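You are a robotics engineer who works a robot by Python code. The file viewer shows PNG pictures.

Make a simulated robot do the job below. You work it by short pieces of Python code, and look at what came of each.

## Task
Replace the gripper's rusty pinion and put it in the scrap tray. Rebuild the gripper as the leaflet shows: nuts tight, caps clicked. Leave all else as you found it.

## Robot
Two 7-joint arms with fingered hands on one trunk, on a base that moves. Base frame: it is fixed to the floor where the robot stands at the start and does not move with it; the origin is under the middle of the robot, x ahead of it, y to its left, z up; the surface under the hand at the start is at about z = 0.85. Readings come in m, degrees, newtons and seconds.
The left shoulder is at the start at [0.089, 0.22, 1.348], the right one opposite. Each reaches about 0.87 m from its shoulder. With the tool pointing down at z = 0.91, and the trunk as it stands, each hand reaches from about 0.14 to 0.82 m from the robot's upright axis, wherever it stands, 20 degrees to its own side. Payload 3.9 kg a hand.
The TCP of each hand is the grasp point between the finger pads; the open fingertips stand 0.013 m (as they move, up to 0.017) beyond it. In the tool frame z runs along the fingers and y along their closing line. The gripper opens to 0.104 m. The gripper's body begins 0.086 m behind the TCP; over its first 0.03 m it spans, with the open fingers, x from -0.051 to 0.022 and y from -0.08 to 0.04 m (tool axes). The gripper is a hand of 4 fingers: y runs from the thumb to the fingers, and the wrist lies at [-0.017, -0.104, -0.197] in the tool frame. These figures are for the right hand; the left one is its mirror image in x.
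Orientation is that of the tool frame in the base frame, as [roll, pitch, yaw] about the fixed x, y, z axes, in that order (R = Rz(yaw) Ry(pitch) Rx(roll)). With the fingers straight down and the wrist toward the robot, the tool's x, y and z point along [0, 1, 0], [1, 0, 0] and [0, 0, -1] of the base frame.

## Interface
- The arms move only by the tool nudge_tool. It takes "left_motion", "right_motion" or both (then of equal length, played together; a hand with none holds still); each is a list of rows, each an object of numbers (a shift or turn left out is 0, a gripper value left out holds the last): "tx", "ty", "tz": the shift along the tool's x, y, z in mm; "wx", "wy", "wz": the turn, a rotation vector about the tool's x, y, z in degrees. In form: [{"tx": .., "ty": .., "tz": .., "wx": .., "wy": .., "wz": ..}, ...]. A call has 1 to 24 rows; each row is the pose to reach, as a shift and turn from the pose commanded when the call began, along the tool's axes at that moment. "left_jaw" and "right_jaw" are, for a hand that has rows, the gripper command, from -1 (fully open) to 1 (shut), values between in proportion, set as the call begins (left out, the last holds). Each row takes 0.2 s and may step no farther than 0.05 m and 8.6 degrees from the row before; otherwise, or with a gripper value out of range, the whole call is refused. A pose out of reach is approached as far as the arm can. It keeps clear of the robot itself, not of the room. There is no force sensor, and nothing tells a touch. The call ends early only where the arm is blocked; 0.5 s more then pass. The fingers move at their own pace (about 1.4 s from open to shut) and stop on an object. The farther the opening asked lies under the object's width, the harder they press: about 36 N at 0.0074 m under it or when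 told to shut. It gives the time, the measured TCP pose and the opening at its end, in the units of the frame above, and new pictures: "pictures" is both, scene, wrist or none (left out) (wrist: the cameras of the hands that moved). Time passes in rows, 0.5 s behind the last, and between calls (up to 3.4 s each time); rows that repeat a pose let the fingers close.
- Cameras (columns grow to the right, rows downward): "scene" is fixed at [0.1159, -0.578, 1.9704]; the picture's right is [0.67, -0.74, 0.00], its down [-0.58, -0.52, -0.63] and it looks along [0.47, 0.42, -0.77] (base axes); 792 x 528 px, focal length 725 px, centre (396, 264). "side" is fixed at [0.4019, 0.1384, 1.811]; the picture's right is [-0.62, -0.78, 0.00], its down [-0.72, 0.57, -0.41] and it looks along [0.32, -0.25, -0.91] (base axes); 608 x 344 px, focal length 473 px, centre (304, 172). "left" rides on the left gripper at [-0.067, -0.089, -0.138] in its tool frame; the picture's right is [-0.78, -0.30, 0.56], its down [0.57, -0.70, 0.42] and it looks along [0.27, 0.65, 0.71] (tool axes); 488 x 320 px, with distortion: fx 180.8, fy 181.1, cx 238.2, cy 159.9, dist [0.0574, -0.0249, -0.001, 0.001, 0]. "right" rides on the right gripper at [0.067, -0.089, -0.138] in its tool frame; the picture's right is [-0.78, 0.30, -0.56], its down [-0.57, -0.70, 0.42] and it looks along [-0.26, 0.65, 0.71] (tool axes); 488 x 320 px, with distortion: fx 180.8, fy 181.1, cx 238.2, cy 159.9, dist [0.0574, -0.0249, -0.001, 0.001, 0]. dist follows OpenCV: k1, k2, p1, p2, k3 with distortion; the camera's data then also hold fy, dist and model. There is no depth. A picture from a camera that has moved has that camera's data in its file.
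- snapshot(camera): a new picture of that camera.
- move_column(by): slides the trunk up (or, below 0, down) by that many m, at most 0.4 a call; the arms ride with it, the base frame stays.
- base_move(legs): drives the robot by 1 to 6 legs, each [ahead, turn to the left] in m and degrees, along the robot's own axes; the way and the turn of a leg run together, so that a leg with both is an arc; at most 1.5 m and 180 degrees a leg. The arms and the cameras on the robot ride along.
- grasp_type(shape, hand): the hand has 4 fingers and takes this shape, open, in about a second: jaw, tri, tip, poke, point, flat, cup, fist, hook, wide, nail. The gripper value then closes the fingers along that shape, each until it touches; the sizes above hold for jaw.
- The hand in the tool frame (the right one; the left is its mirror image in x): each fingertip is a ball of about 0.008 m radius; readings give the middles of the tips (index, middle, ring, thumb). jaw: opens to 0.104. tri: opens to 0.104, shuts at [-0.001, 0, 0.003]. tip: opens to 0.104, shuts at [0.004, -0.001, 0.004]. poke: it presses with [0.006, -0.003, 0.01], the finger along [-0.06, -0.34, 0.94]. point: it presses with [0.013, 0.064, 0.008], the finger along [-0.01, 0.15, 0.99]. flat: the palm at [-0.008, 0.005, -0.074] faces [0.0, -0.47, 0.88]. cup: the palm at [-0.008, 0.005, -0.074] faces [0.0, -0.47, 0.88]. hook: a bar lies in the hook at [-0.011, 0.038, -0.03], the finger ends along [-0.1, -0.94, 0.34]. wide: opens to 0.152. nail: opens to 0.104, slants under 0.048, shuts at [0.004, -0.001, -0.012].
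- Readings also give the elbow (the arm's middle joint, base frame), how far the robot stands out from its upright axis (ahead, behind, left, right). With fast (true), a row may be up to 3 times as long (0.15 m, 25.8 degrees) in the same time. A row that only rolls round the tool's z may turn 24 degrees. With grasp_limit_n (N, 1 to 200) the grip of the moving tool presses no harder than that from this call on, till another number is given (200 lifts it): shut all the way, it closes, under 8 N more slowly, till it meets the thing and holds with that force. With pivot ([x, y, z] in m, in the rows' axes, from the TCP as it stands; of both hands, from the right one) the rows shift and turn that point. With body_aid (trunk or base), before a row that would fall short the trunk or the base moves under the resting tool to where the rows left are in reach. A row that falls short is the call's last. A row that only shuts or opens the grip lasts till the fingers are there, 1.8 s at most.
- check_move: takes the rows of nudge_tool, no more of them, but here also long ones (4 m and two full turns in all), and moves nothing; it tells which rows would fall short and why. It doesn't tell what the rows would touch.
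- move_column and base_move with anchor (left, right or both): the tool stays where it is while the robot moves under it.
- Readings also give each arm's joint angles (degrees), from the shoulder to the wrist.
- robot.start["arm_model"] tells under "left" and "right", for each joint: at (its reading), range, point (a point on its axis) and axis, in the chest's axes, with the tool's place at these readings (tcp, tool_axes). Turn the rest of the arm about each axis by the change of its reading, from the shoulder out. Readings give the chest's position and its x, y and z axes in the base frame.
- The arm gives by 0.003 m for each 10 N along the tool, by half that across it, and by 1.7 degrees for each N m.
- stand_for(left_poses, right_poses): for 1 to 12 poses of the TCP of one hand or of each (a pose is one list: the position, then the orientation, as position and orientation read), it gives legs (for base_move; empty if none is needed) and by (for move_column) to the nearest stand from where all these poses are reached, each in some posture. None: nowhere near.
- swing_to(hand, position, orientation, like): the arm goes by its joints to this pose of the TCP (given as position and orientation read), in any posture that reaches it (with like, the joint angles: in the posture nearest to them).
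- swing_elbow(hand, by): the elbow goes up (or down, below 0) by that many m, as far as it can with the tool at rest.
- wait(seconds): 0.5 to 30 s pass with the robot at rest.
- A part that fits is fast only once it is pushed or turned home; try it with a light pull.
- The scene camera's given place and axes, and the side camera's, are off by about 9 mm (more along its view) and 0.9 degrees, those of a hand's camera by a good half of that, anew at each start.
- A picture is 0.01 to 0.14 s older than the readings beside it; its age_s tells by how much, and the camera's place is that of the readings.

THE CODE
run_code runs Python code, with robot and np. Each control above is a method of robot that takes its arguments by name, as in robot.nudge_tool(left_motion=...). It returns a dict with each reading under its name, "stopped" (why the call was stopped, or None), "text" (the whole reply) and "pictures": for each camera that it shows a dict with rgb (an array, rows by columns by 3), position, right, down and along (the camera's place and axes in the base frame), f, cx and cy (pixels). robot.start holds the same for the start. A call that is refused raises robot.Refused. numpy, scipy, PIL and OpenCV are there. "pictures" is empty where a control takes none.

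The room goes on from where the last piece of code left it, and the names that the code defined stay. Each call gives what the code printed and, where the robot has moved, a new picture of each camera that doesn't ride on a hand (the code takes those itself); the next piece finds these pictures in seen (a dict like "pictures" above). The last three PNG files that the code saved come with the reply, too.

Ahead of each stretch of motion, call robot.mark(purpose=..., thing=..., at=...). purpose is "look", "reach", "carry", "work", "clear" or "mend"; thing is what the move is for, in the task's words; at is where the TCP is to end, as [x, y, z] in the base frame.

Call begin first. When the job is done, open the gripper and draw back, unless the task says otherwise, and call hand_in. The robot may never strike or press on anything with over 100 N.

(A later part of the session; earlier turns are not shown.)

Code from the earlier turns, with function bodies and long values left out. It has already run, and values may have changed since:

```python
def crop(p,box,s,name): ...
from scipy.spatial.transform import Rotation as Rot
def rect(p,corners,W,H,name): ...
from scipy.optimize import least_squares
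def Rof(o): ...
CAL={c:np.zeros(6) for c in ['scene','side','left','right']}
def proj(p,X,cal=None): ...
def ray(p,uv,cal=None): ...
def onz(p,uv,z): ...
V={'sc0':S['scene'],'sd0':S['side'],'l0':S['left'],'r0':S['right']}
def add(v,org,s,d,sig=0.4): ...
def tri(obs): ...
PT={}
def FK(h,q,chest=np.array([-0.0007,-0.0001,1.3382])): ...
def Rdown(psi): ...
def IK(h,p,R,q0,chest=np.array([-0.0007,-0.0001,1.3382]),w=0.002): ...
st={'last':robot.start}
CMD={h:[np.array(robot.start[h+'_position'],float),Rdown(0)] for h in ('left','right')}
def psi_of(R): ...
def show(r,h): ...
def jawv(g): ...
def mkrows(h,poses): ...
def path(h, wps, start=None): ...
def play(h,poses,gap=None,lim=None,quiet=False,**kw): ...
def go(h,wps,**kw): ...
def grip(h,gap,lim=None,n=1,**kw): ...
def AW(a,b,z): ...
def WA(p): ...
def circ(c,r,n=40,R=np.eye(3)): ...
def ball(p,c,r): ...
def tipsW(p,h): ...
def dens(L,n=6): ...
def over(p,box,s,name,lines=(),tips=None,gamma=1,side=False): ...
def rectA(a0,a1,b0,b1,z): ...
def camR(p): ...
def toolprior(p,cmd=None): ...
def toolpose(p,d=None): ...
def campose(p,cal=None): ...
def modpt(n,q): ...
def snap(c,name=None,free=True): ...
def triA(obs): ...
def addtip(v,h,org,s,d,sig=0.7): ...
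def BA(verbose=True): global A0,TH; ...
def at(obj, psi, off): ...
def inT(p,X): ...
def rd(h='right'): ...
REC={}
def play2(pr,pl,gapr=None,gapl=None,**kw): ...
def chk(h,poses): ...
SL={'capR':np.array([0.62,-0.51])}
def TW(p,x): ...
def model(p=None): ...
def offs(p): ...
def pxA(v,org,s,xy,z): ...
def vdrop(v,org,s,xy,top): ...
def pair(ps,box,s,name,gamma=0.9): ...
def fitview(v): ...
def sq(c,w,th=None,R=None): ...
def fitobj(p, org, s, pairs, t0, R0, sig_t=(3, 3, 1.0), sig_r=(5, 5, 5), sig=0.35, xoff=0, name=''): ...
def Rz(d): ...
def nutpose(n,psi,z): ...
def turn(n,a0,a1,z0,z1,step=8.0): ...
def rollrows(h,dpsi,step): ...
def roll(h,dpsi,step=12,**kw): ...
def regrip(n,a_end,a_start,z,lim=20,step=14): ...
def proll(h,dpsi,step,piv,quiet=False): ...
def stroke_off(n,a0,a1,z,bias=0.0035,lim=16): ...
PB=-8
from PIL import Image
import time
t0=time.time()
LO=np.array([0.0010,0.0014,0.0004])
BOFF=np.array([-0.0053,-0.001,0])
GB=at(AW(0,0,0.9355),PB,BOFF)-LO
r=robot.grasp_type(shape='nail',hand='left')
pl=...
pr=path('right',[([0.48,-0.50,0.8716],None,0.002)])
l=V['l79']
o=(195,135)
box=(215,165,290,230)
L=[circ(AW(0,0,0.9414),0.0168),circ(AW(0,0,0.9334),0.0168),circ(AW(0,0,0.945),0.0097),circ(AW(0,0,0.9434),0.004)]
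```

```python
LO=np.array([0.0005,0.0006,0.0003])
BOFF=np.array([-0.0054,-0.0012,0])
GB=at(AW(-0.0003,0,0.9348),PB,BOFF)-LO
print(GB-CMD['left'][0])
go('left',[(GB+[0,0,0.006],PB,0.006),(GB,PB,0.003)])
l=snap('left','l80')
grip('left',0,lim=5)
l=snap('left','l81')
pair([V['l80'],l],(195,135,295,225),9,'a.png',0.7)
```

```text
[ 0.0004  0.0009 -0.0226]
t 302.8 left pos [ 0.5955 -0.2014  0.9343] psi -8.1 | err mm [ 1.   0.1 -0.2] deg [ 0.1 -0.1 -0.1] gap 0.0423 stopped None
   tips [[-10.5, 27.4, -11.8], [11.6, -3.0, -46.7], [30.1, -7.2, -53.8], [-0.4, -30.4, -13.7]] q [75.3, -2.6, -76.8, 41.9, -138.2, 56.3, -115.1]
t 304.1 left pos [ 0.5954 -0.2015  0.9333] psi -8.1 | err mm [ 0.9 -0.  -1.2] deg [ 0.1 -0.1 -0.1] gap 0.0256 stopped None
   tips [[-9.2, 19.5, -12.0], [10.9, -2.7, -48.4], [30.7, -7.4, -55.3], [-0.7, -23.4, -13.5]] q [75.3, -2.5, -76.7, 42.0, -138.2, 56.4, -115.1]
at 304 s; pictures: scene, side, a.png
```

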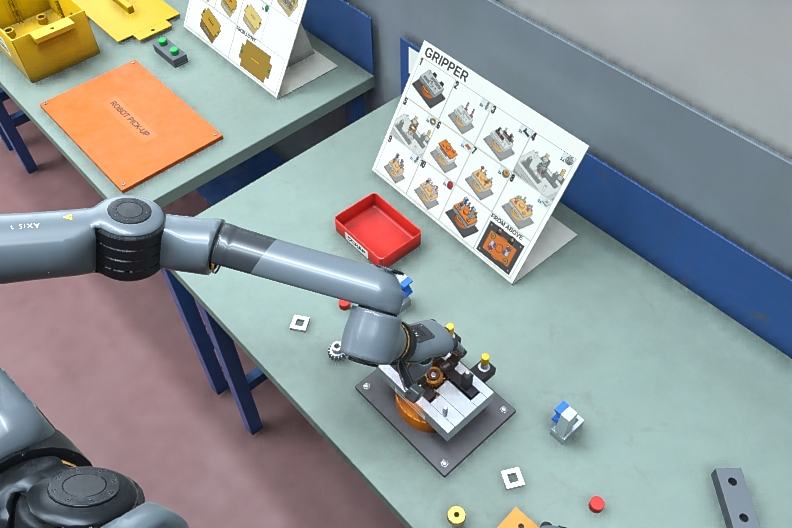

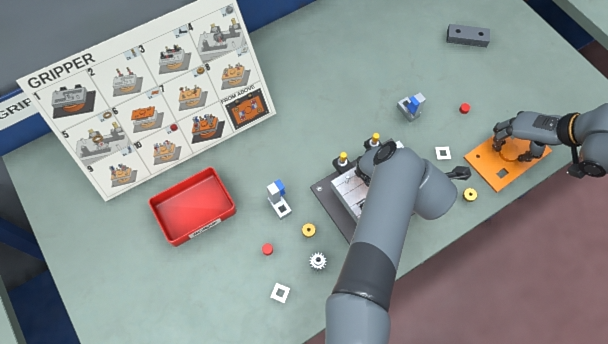

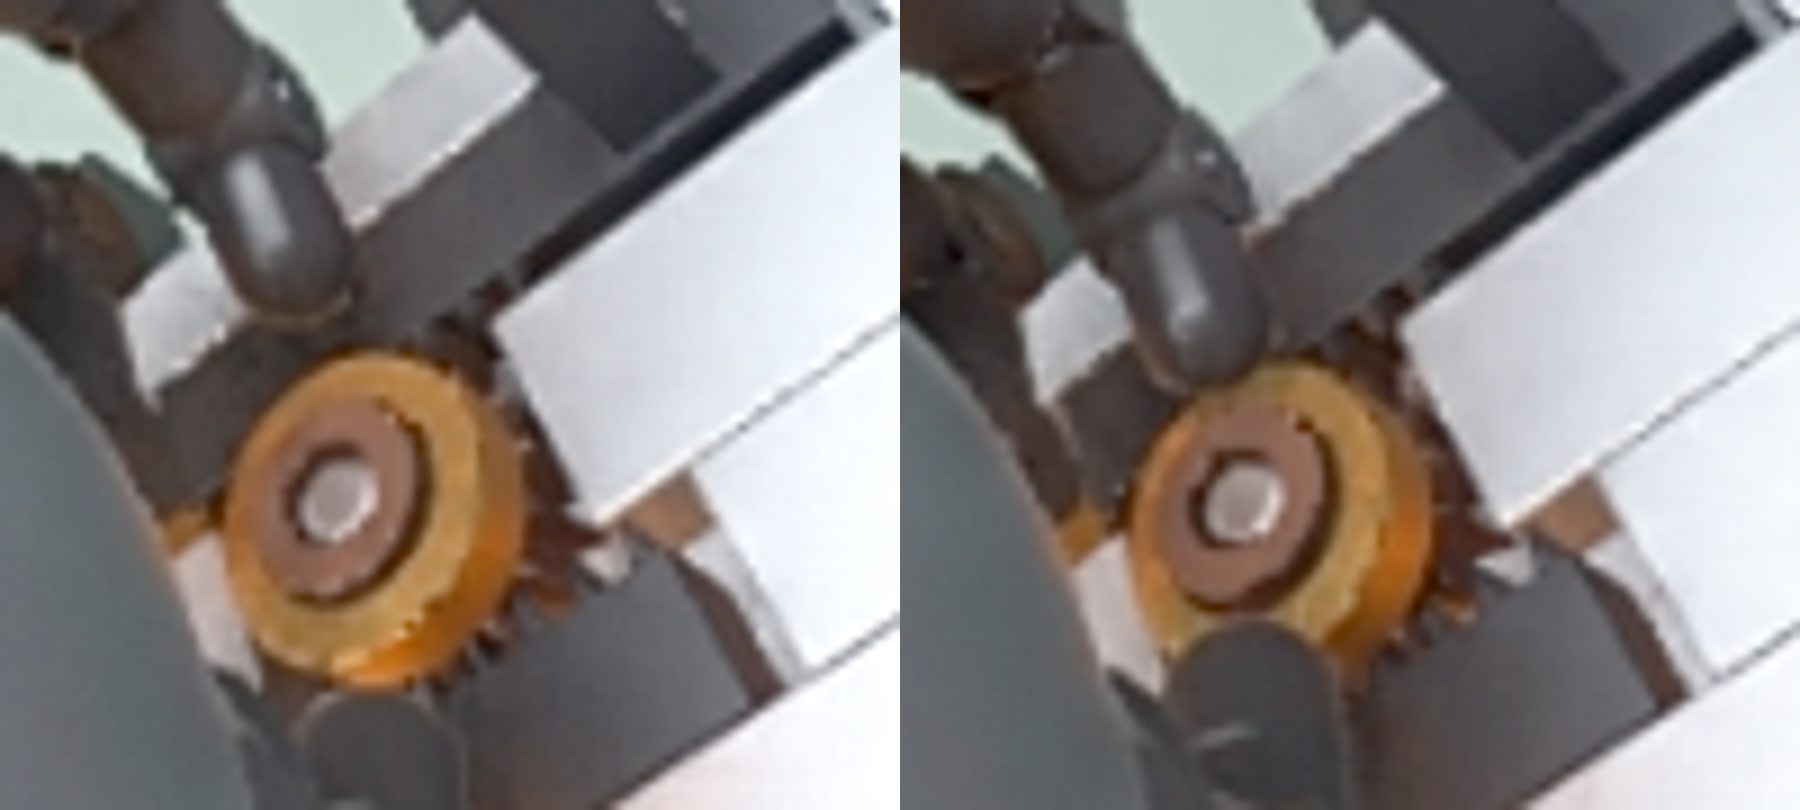

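```python
print(V['r35']['right_'][2]*1000, V['r40']['right_'][2]*1000)
REC['bush_on']=(CMD['left'][0].copy(),CMD['left'][1].copy())
robot.mark(purpose='carry',thing='bronze bush',at=[0.50,-0.03,0.851])
go('left',[(GB+[0,0,0.006],PB,0.003),(GB+[0,0,0.018],PB,0.006)])
l=snap('left','l82')
pair([V['l81'],l],(195,135,295,225),9,'a.png',0.7)
```

```text
[[  9.2  17.9 -11.1]
 [-11.6  -2.7 -56. ]
 [-30.4  -5.4 -62.5]
 [ -0.5 -21.8 -12. ]] [[  8.9  17.4 -11.7]
 [-10.7  -3.9 -51.8]
 [-30.2  -6.1 -59.9]
 [  1.  -22.5 -12.7]]
t 305.3 left pos [ 0.595  -0.2035  0.952 ] psi -8.1 | err mm [ 0.5 -2.  -0.5] deg [ 0.1 -0.1 -0.1] gap 0.0247 stopped None
   tips [[-8.8, 18.9, -11.0], [11.0, -2.9, -52.8], [29.9, -6.4, -60.1], [-0.4, -23.4, -13.4]] q [76.8, -0.9, -76.3, 44.9, -137.1, 58.4, -114.8]
at 305 s; pictures: scene, side, a.png
```

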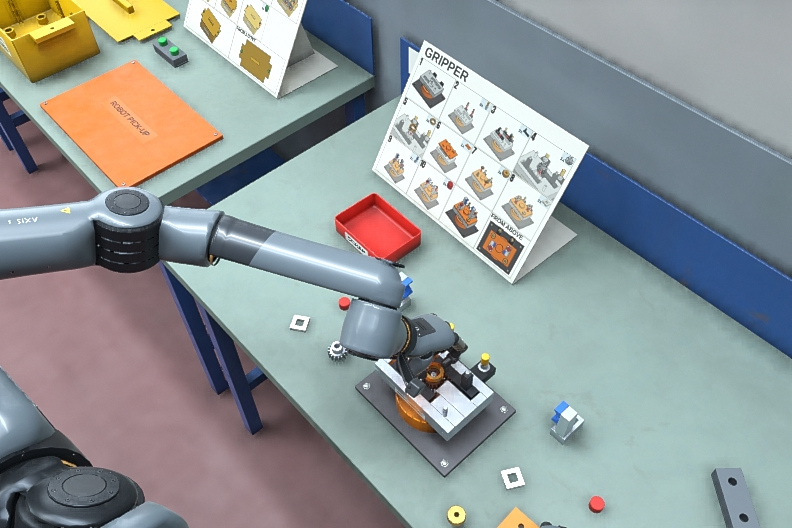

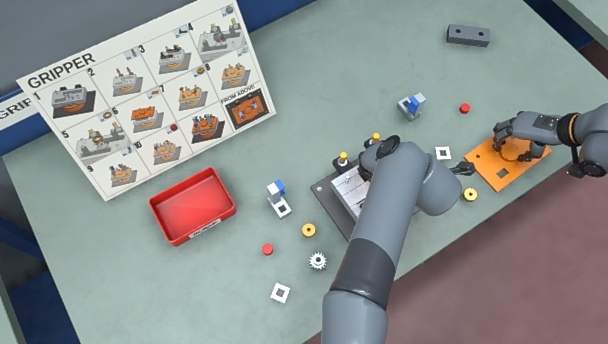

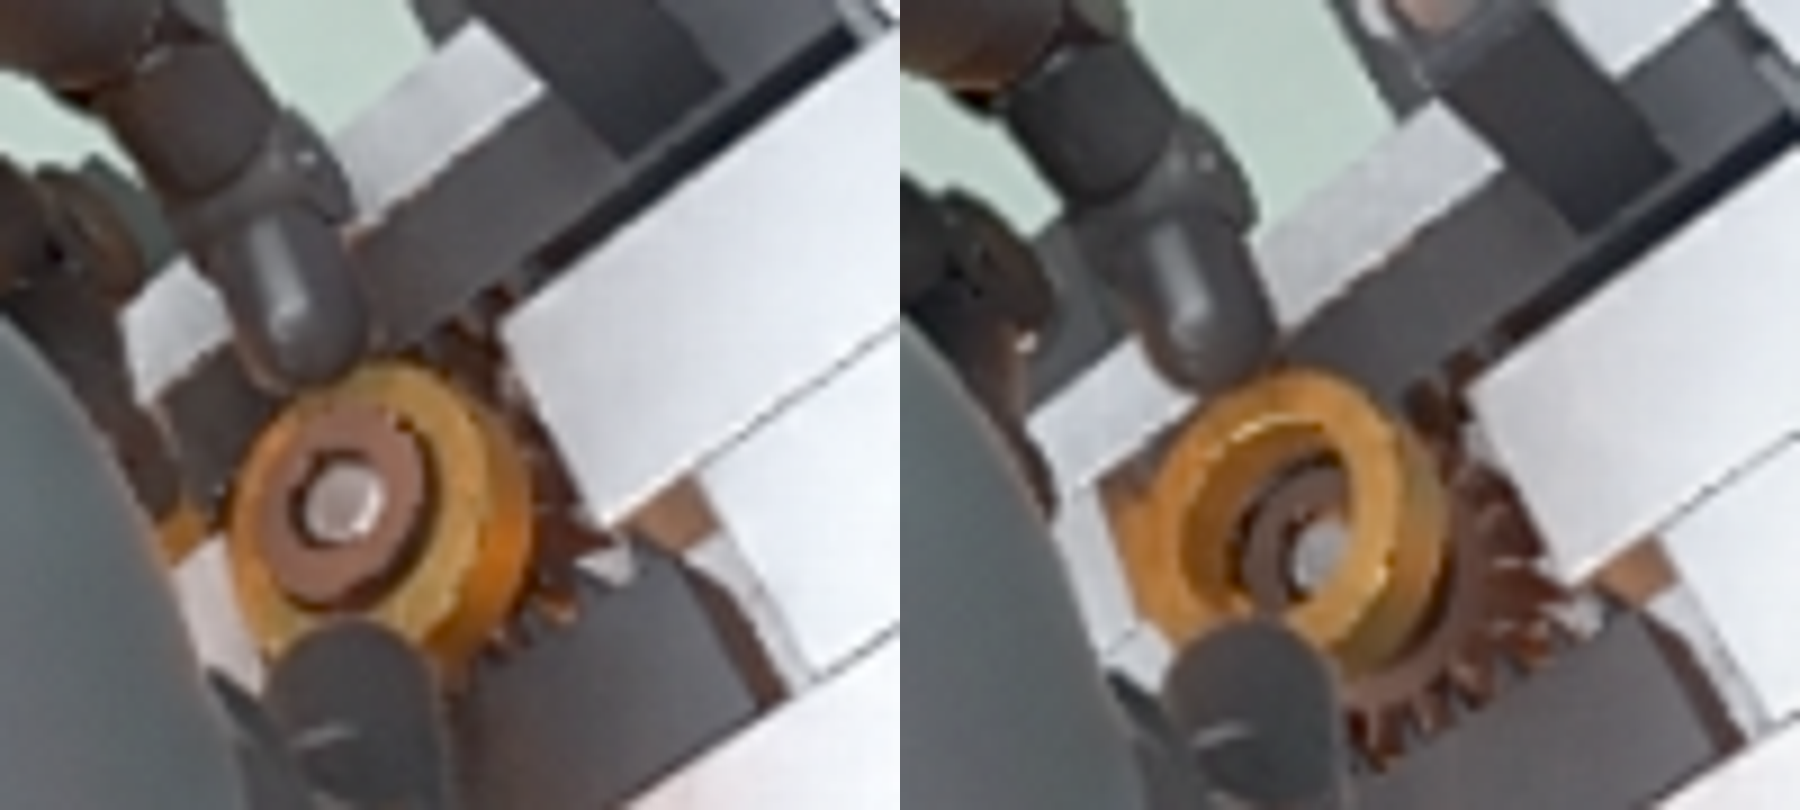

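```python
sc=V['sc77']
for uv in [(302,490),(500,740),(750,1050)]: print(onz(sc,np.array(uv)/2,0.8495))
l=V['l82']
def ringT(p,c,r,R=np.eye(3),n=48):
    a=np.linspace(0,2*np.pi,n); P,Rt=toolpose(p); X=(np.stack([r*np.cos(a),r*np.sin(a),0*a],1)@R.T+np.array(c))/1000
    return X@Rt.T+P
print(inT(V['l81'],AW(0,0,0.9415)))
c=np.array([-6.0,-1.2,-7.2])
over(l,(210,160,285,230),13,'a.png',[ringT(l,c,16.5),ringT(l,c,10.5),ringT(l,c+[0,0,10],16.5),ringT(l,c+[0,0,10],10.5)],side=True,gamma=0.65)
```

```text
[0.4909 0.4505 0.8495]
[0.4299 0.0771 0.8495]
[ 0.3752 -0.2745  0.8495]
[-5.  -0.7 -7.5]
at 305 s; pictures: a.png
```

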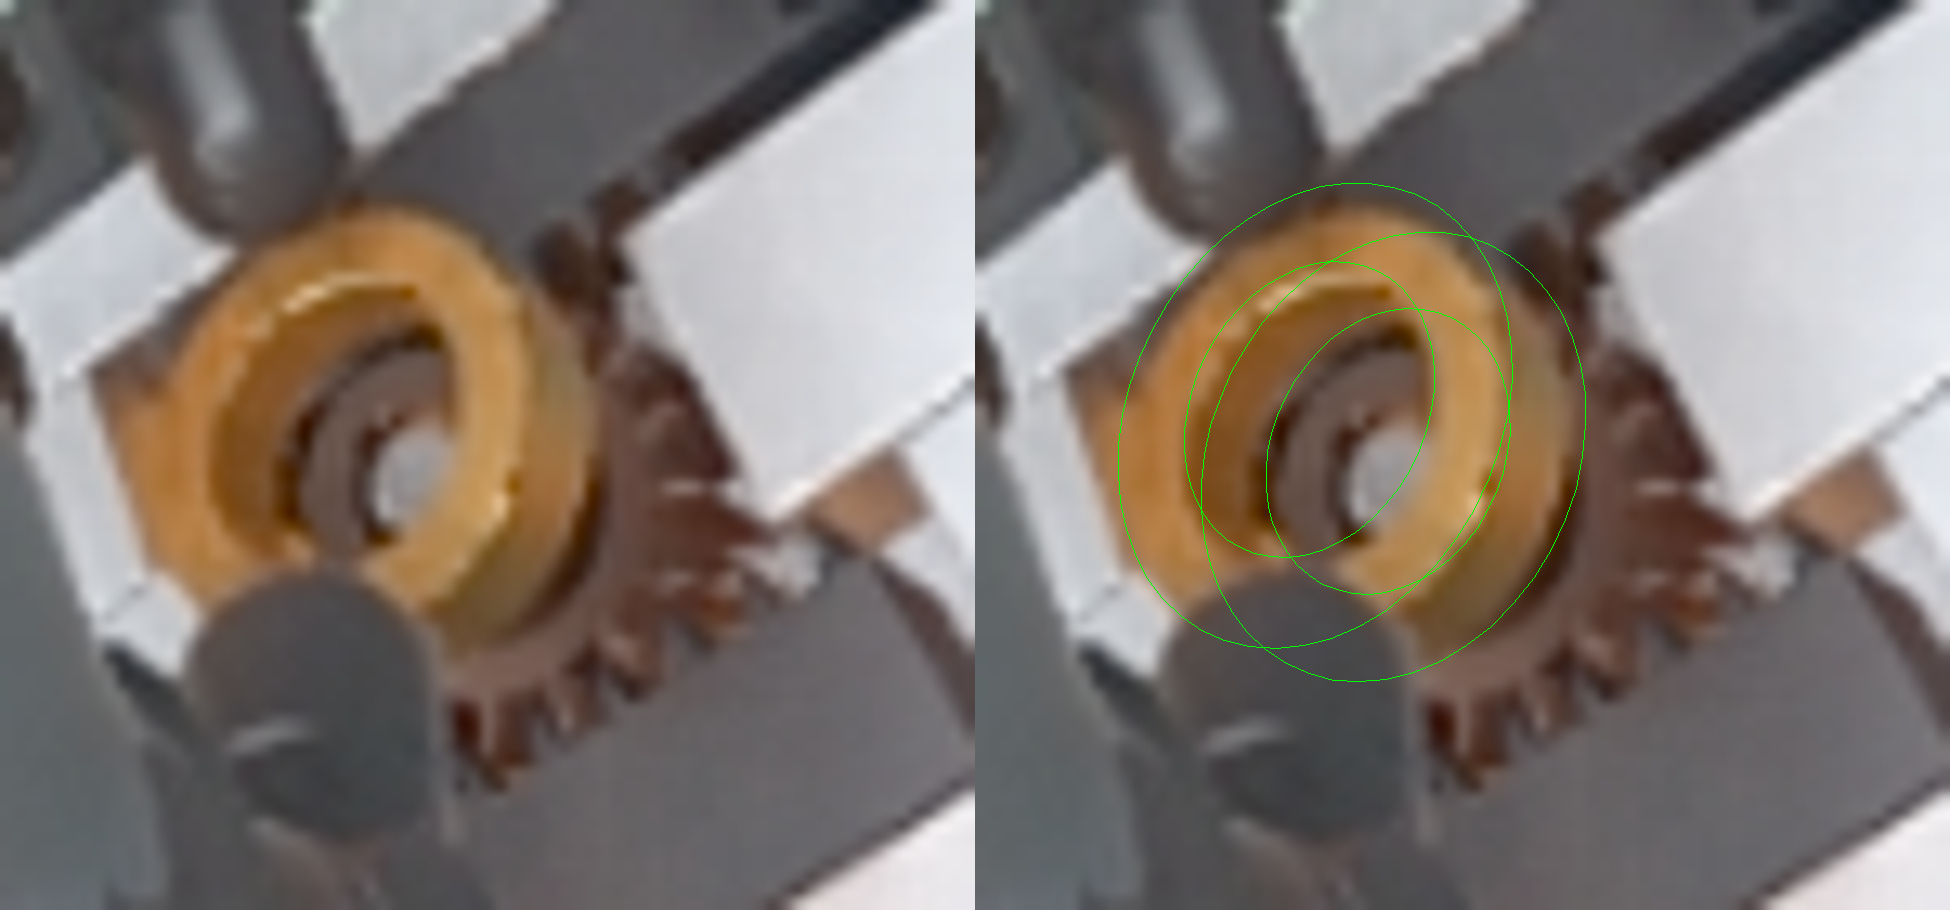

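```python
def fitrings(views,t0,dims,free=(),sig_t=(3,3,2),sig_r=4,sig=0.35,frame='tool',R0=np.eye(3),quiet=False):
    # views: list of (p,org,s,[(rname,zname,pts)]); object frame: z along tool z (down), top face at 0; mm
    keys=list(free)
    def unpack(x):
        d=dict(dims); d.update({k:dims[k]+x[5+i] for i,k in enumerate(keys)})
        return np.array(t0)+x[:3],Rot.from_rotvec(np.radians([x[3],x[4],0])).as_matrix()@R0,d
    def f(x):
        t,Ro,d=unpack(x); out=[]
        for p,org,s,cs in views:
            P,R=toolpose(p) if frame=='tool' else (np.zeros(3),np.eye(3))
            for rn,zn,pts in cs:
                a=np.linspace(0,2*np.pi,361); X=(np.stack([d[rn]*np.cos(a),d[rn]*np.sin(a),0*a+d.get(zn,0)],1)@Ro.T+t)/1000
                uv=proj(p,X@R.T+P); c=uv.mean(0)
                for q in np.array(org)+np.array(pts,float)/s:
                    i=np.argmin(((uv[:-1]-q)**2).sum(1)); tg=uv[i+1]-uv[i-1 if i else -2]; n=np.array([tg[1],-tg[0]])/np.linalg.norm(tg)
                    if n@(uv[i]-c)<0: n=-n
                    out.append(n@(q-uv[i])/sig)
        return np.concatenate([out,x[:3]/np.array(sig_t),x[3:5]/sig_r,x[5:]/np.array([free[k] for k in keys])]) if keys else np.concatenate([out,x[:3]/np.array(sig_t),x[3:5]/sig_r])
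    so=least_squares(f,np.zeros(5+len(keys)),diff_step=None,x_scale=1.0,jac='3-point'); t,Ro,d=unpack(so.x)
    sd=np.sqrt(np.diag(np.linalg.pinv(so.jac.T@so.jac))); n=len(so.fun)-len(so.x)
    if not quiet: print('t',np.round(t,2),'tilt',np.round(so.x[3:5],1),{k:round(float(v),2) for k,v in d.items()},'sd',np.round(sd,1),'rms px %.2f'%(sig*np.sqrt(np.mean(so.fun[:n]**2))))
    return t,Ro,d
def ringsT(p,t,Ro,d,lst): return [ringT(p,t+Ro@[0,0,d.get(z,0)],d[r],Ro) for r,z in lst]
cs=[('ro','0',[(390,207),(300,238),(220,305),(168,400),(527,370),(518,500),(480,565),(470,250)]),
    ('ri','0',[(350,275),(265,318),(212,430),(225,510),(455,380),(450,480),(410,530),(420,292)]),
    ('ro','h',[(598,440),(575,540),(520,615),(460,655),(580,350)]),('ri','h',[(272,470),(310,375),(380,327)])]
t,Ro,d=fitrings([(l,(210,160),13,cs)],[-5.4,-1.5,-6.5],dict(ro=16.2,ri=10.5,h=10),free=dict(ro=0.7,ri=0.7,h=2),sig_t=(2,1.2,1.5))
over(l,(210,160,285,230),13,'a.png',ringsT(l,t,Ro,d,[('ro','0'),('ri','0'),('ro','h'),('ri','h')]),side=True,gamma=0.65)
```

```text
t [-5.2  -1.85 -5.89] tilt [-2.2  0.4] {'ro': 15.68, 'ri': 10.61, 'h': 8.47} sd [0.5 0.7 1.1 1.2 1.3 0.2 0.2 0.5] rms px 0.38
at 305 s; pictures: a.png
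```

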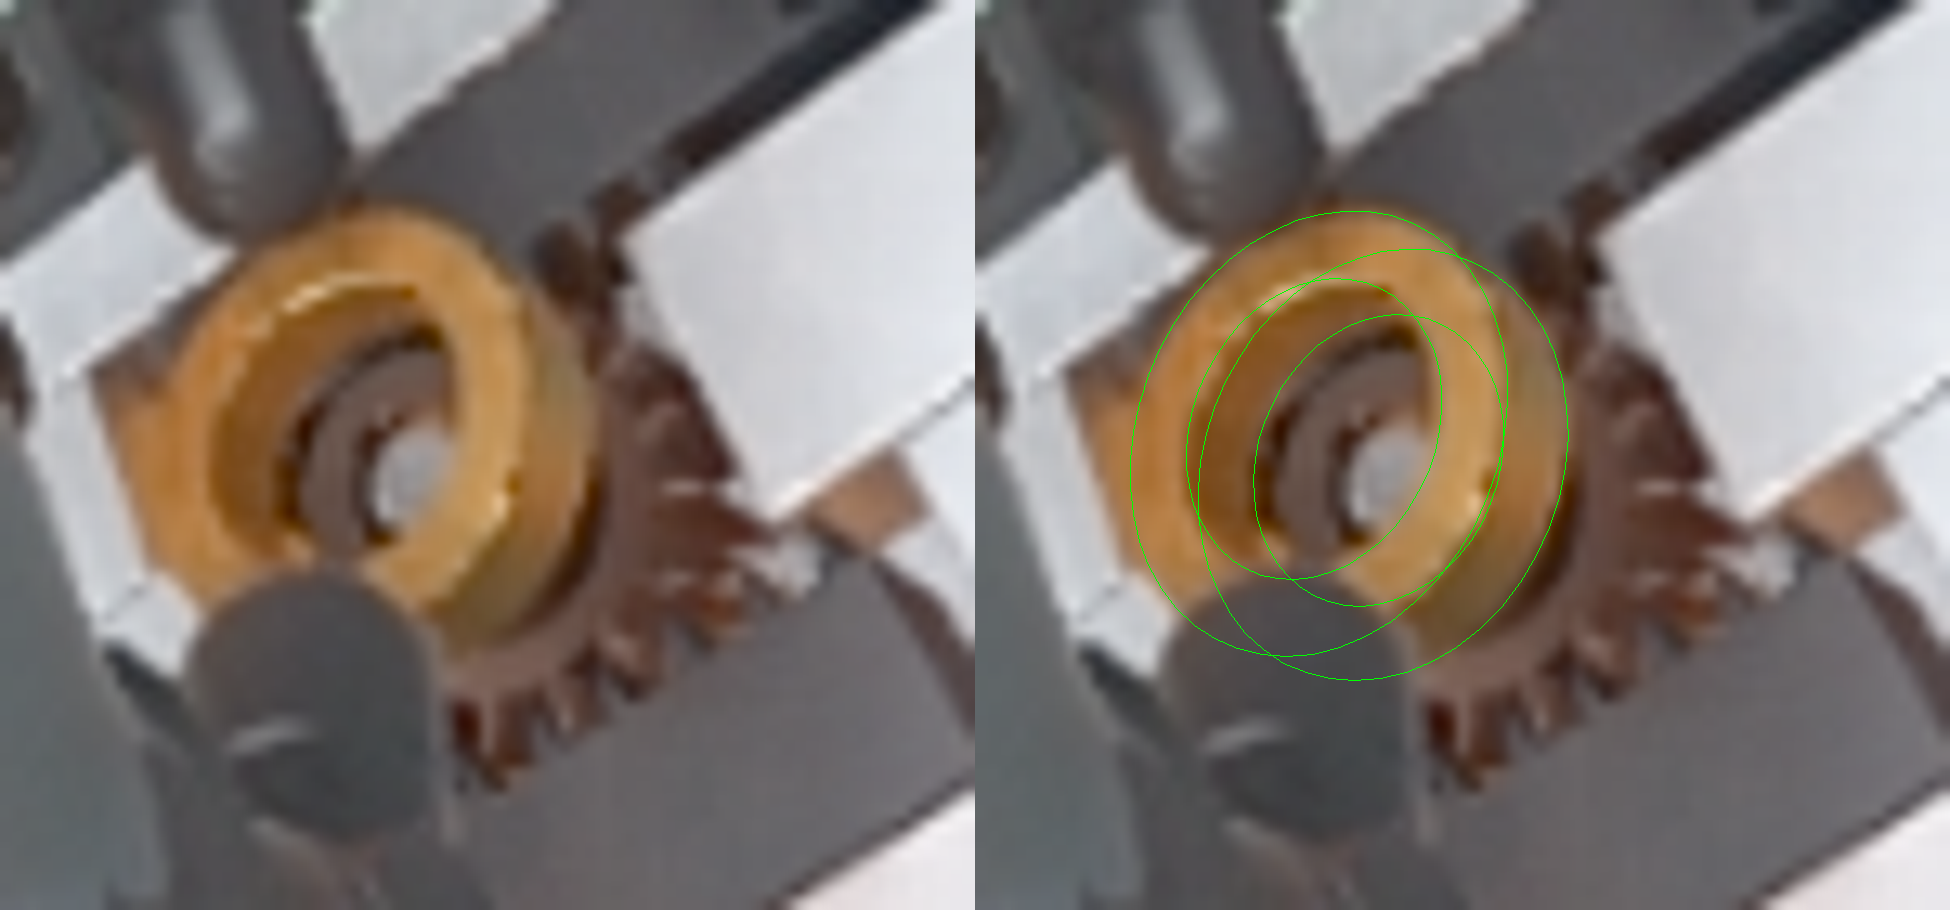

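```python
SL['bush']=np.array([0.50,0.02])
GT=np.array([0.50,0.02,0.8522])
pl=path('left',[(GB+[0,0.003,0.04],PB,0.012),(GB+[-0.005,0.025,0.066],PB,0.02),(GB+[-0.035,0.10,0.068],PB,0.03),(GT+[0.012,-0.025,0.11],PB,0.04),(GT+[0,0,0.05],PB,0.035),(GT+[0,0,0.012],PB,0.019),(GT+[0,0,0.003],PB,0.005),(GT,PB,0.002)])
print(len(pl)); chk('left',pl)
play('left',pl)
l=snap('left','l83')
pair([V['l82'],l],(195,135,295,225),9,'a.png',0.7)
Image.fromarray(l['rgb']).resize((1464,960),Image.LANCZOS).save('b.png')
```

```text
18
every row is in reach
left fingertips at the last pose, as now bent (base frame): [[0.517, 0.009, 0.863], [0.499, 0.031, 0.905], [0.499, 0.051, 0.912], [0.478, 0.023, 0.865]]
t 309.2 left pos [0.5016 0.0207 0.8523] psi -8.2 | err mm [1.6 0.7 0.1] deg [ 0.1 -0.1 -0.2] gap 0.0229 stopped None
   tips [[-8.8, 18.9, -11.0], [10.7, -4.1, -53.2], [29.9, -6.4, -60.1], [0.7, -22.0, -12.0]] q [60.6, 39.0, -88.4, 94.7, -154.0, 56.4, -95.0]
at 309 s; pictures: scene, side, a.png, b.png
```

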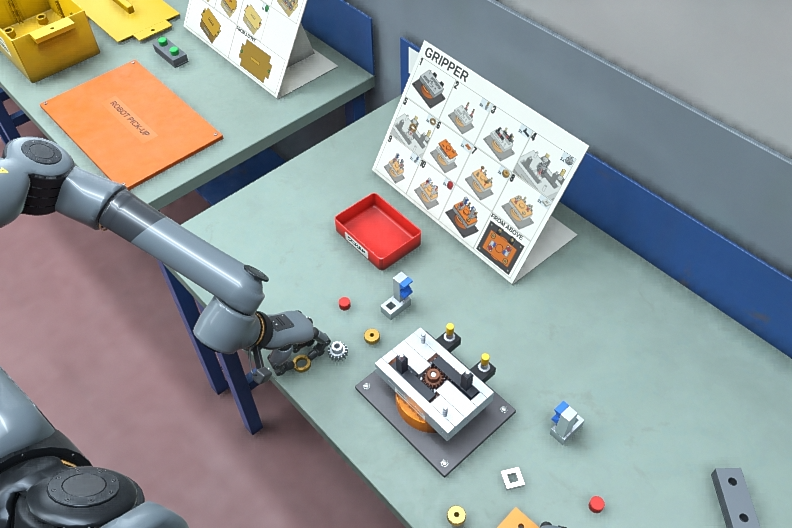

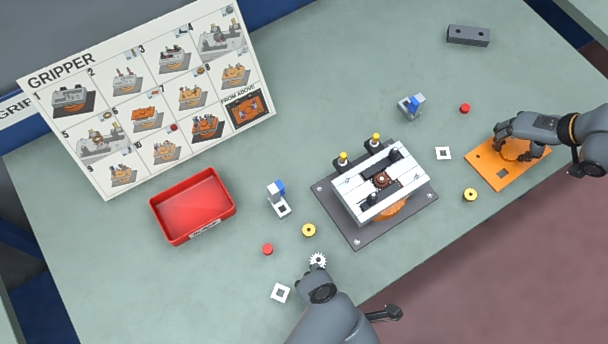

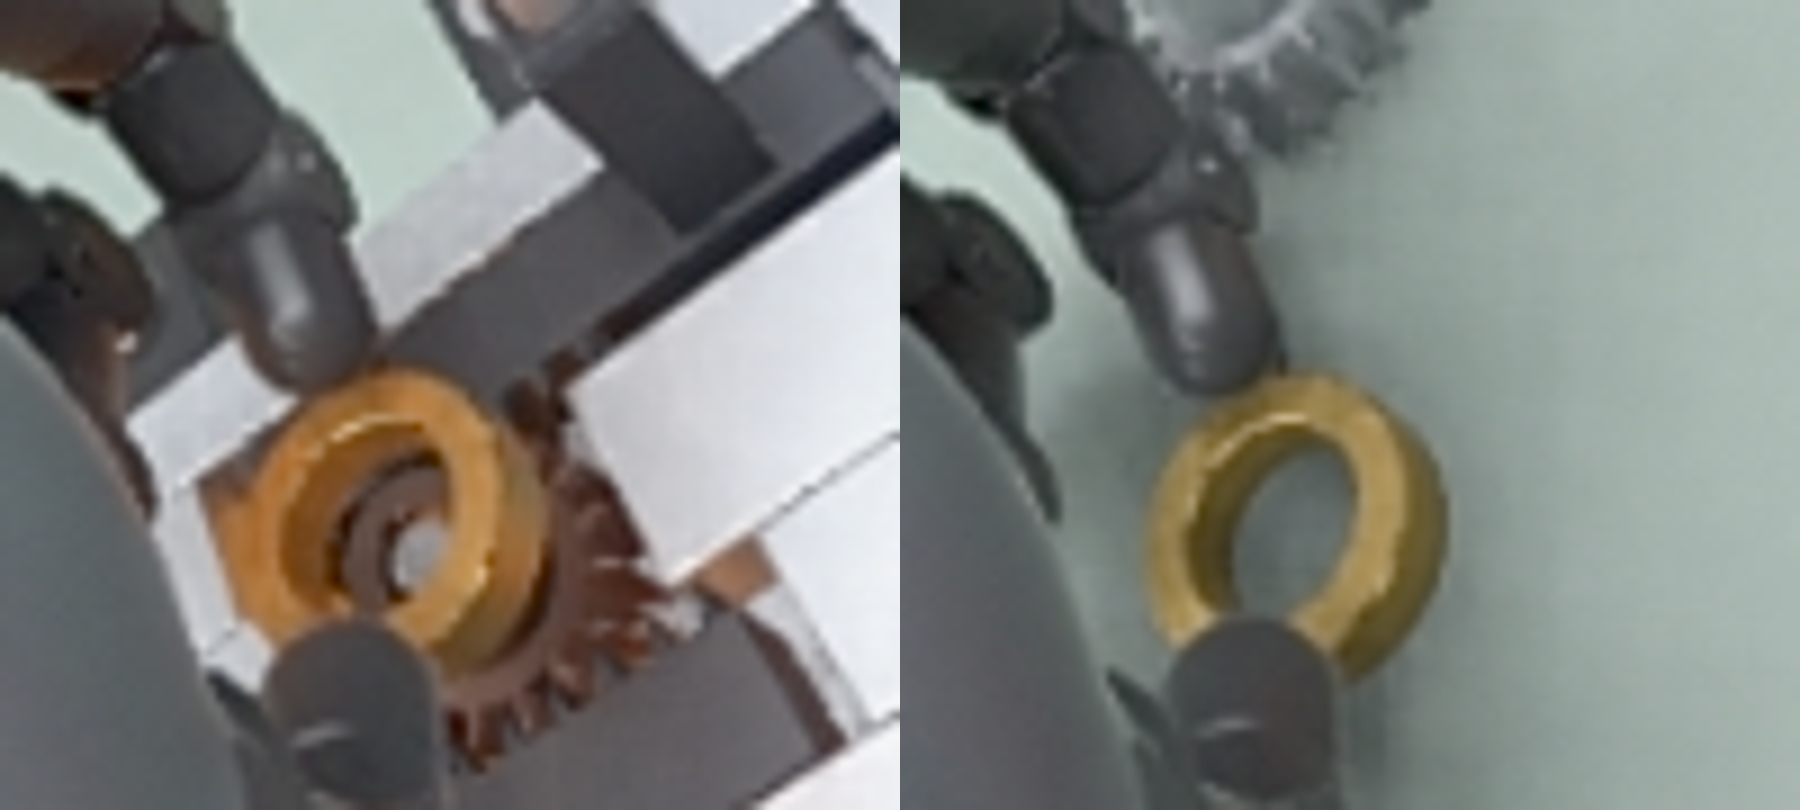

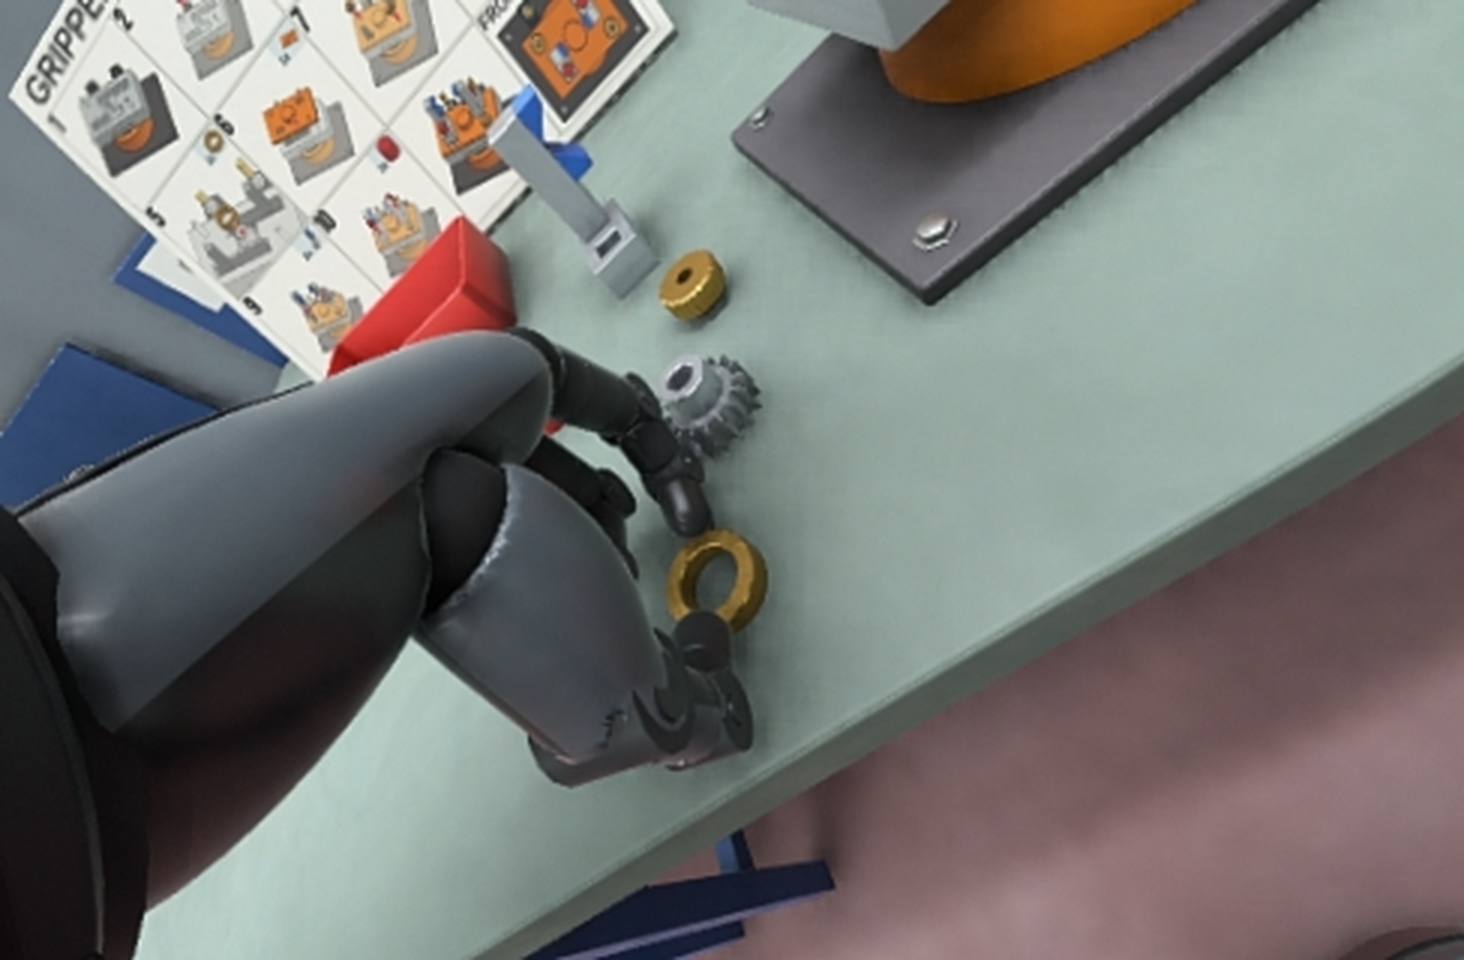

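```python
REC['bush_tab']=(CMD['left'][0].copy(),CMD['left'][1].copy())
sc=snap('scene','sc83'); sd=snap('side','sd83')
robot.mark(purpose='clear',thing='bronze bush',at=[0.53,-0.03,0.99])
grip('left',0.040)
l=snap('left','l84')
go('left',[(GT+[0,0,0.02],PB,0.01),(GT+[0.008,-0.008,0.07],PB,0.025),([0.53,-0.035,1.0],PB,0.04)])
l=snap('left','l85')
crop(V['l83'],(205,105,265,165),16,'a.png')
crop(sc,(395,345,475,410),14,'b.png')
Image.fromarray(l['rgb']).resize((1952,1280),Image.LANCZOS).save('c.png')
```

```text
t 310.7 left pos [0.502  0.0196 0.8523] psi -8.1 | err mm [ 2.  -0.4  0.1] deg [ 0.1 -0.1 -0.1] gap 0.0411 stopped None
   tips [[-9.8, 26.9, -12.1], [10.9, -4.7, -46.1], [30.5, -7.1, -54.3], [0.1, -28.7, -13.2]] q [60.5, 38.9, -88.5, 94.6, -154.1, 56.5, -94.9]
t 312.8 left pos [ 0.5305 -0.0338  0.9999] psi -8.2 | err mm [ 0.5  1.2 -0.1] deg [ 0.2 -0.1 -0.2] gap 0.0411 stopped None
   tips [[-9.8, 26.9, -12.1], [10.9, -4.7, -46.1], [30.5, -7.1, -54.3], [0.1, -28.7, -13.2]] q [74.5, 39.2, -80.3, 98.6, -136.0, 67.3, -102.7]
at 313 s; pictures: scene, side, a.png, b.png, c.png
```

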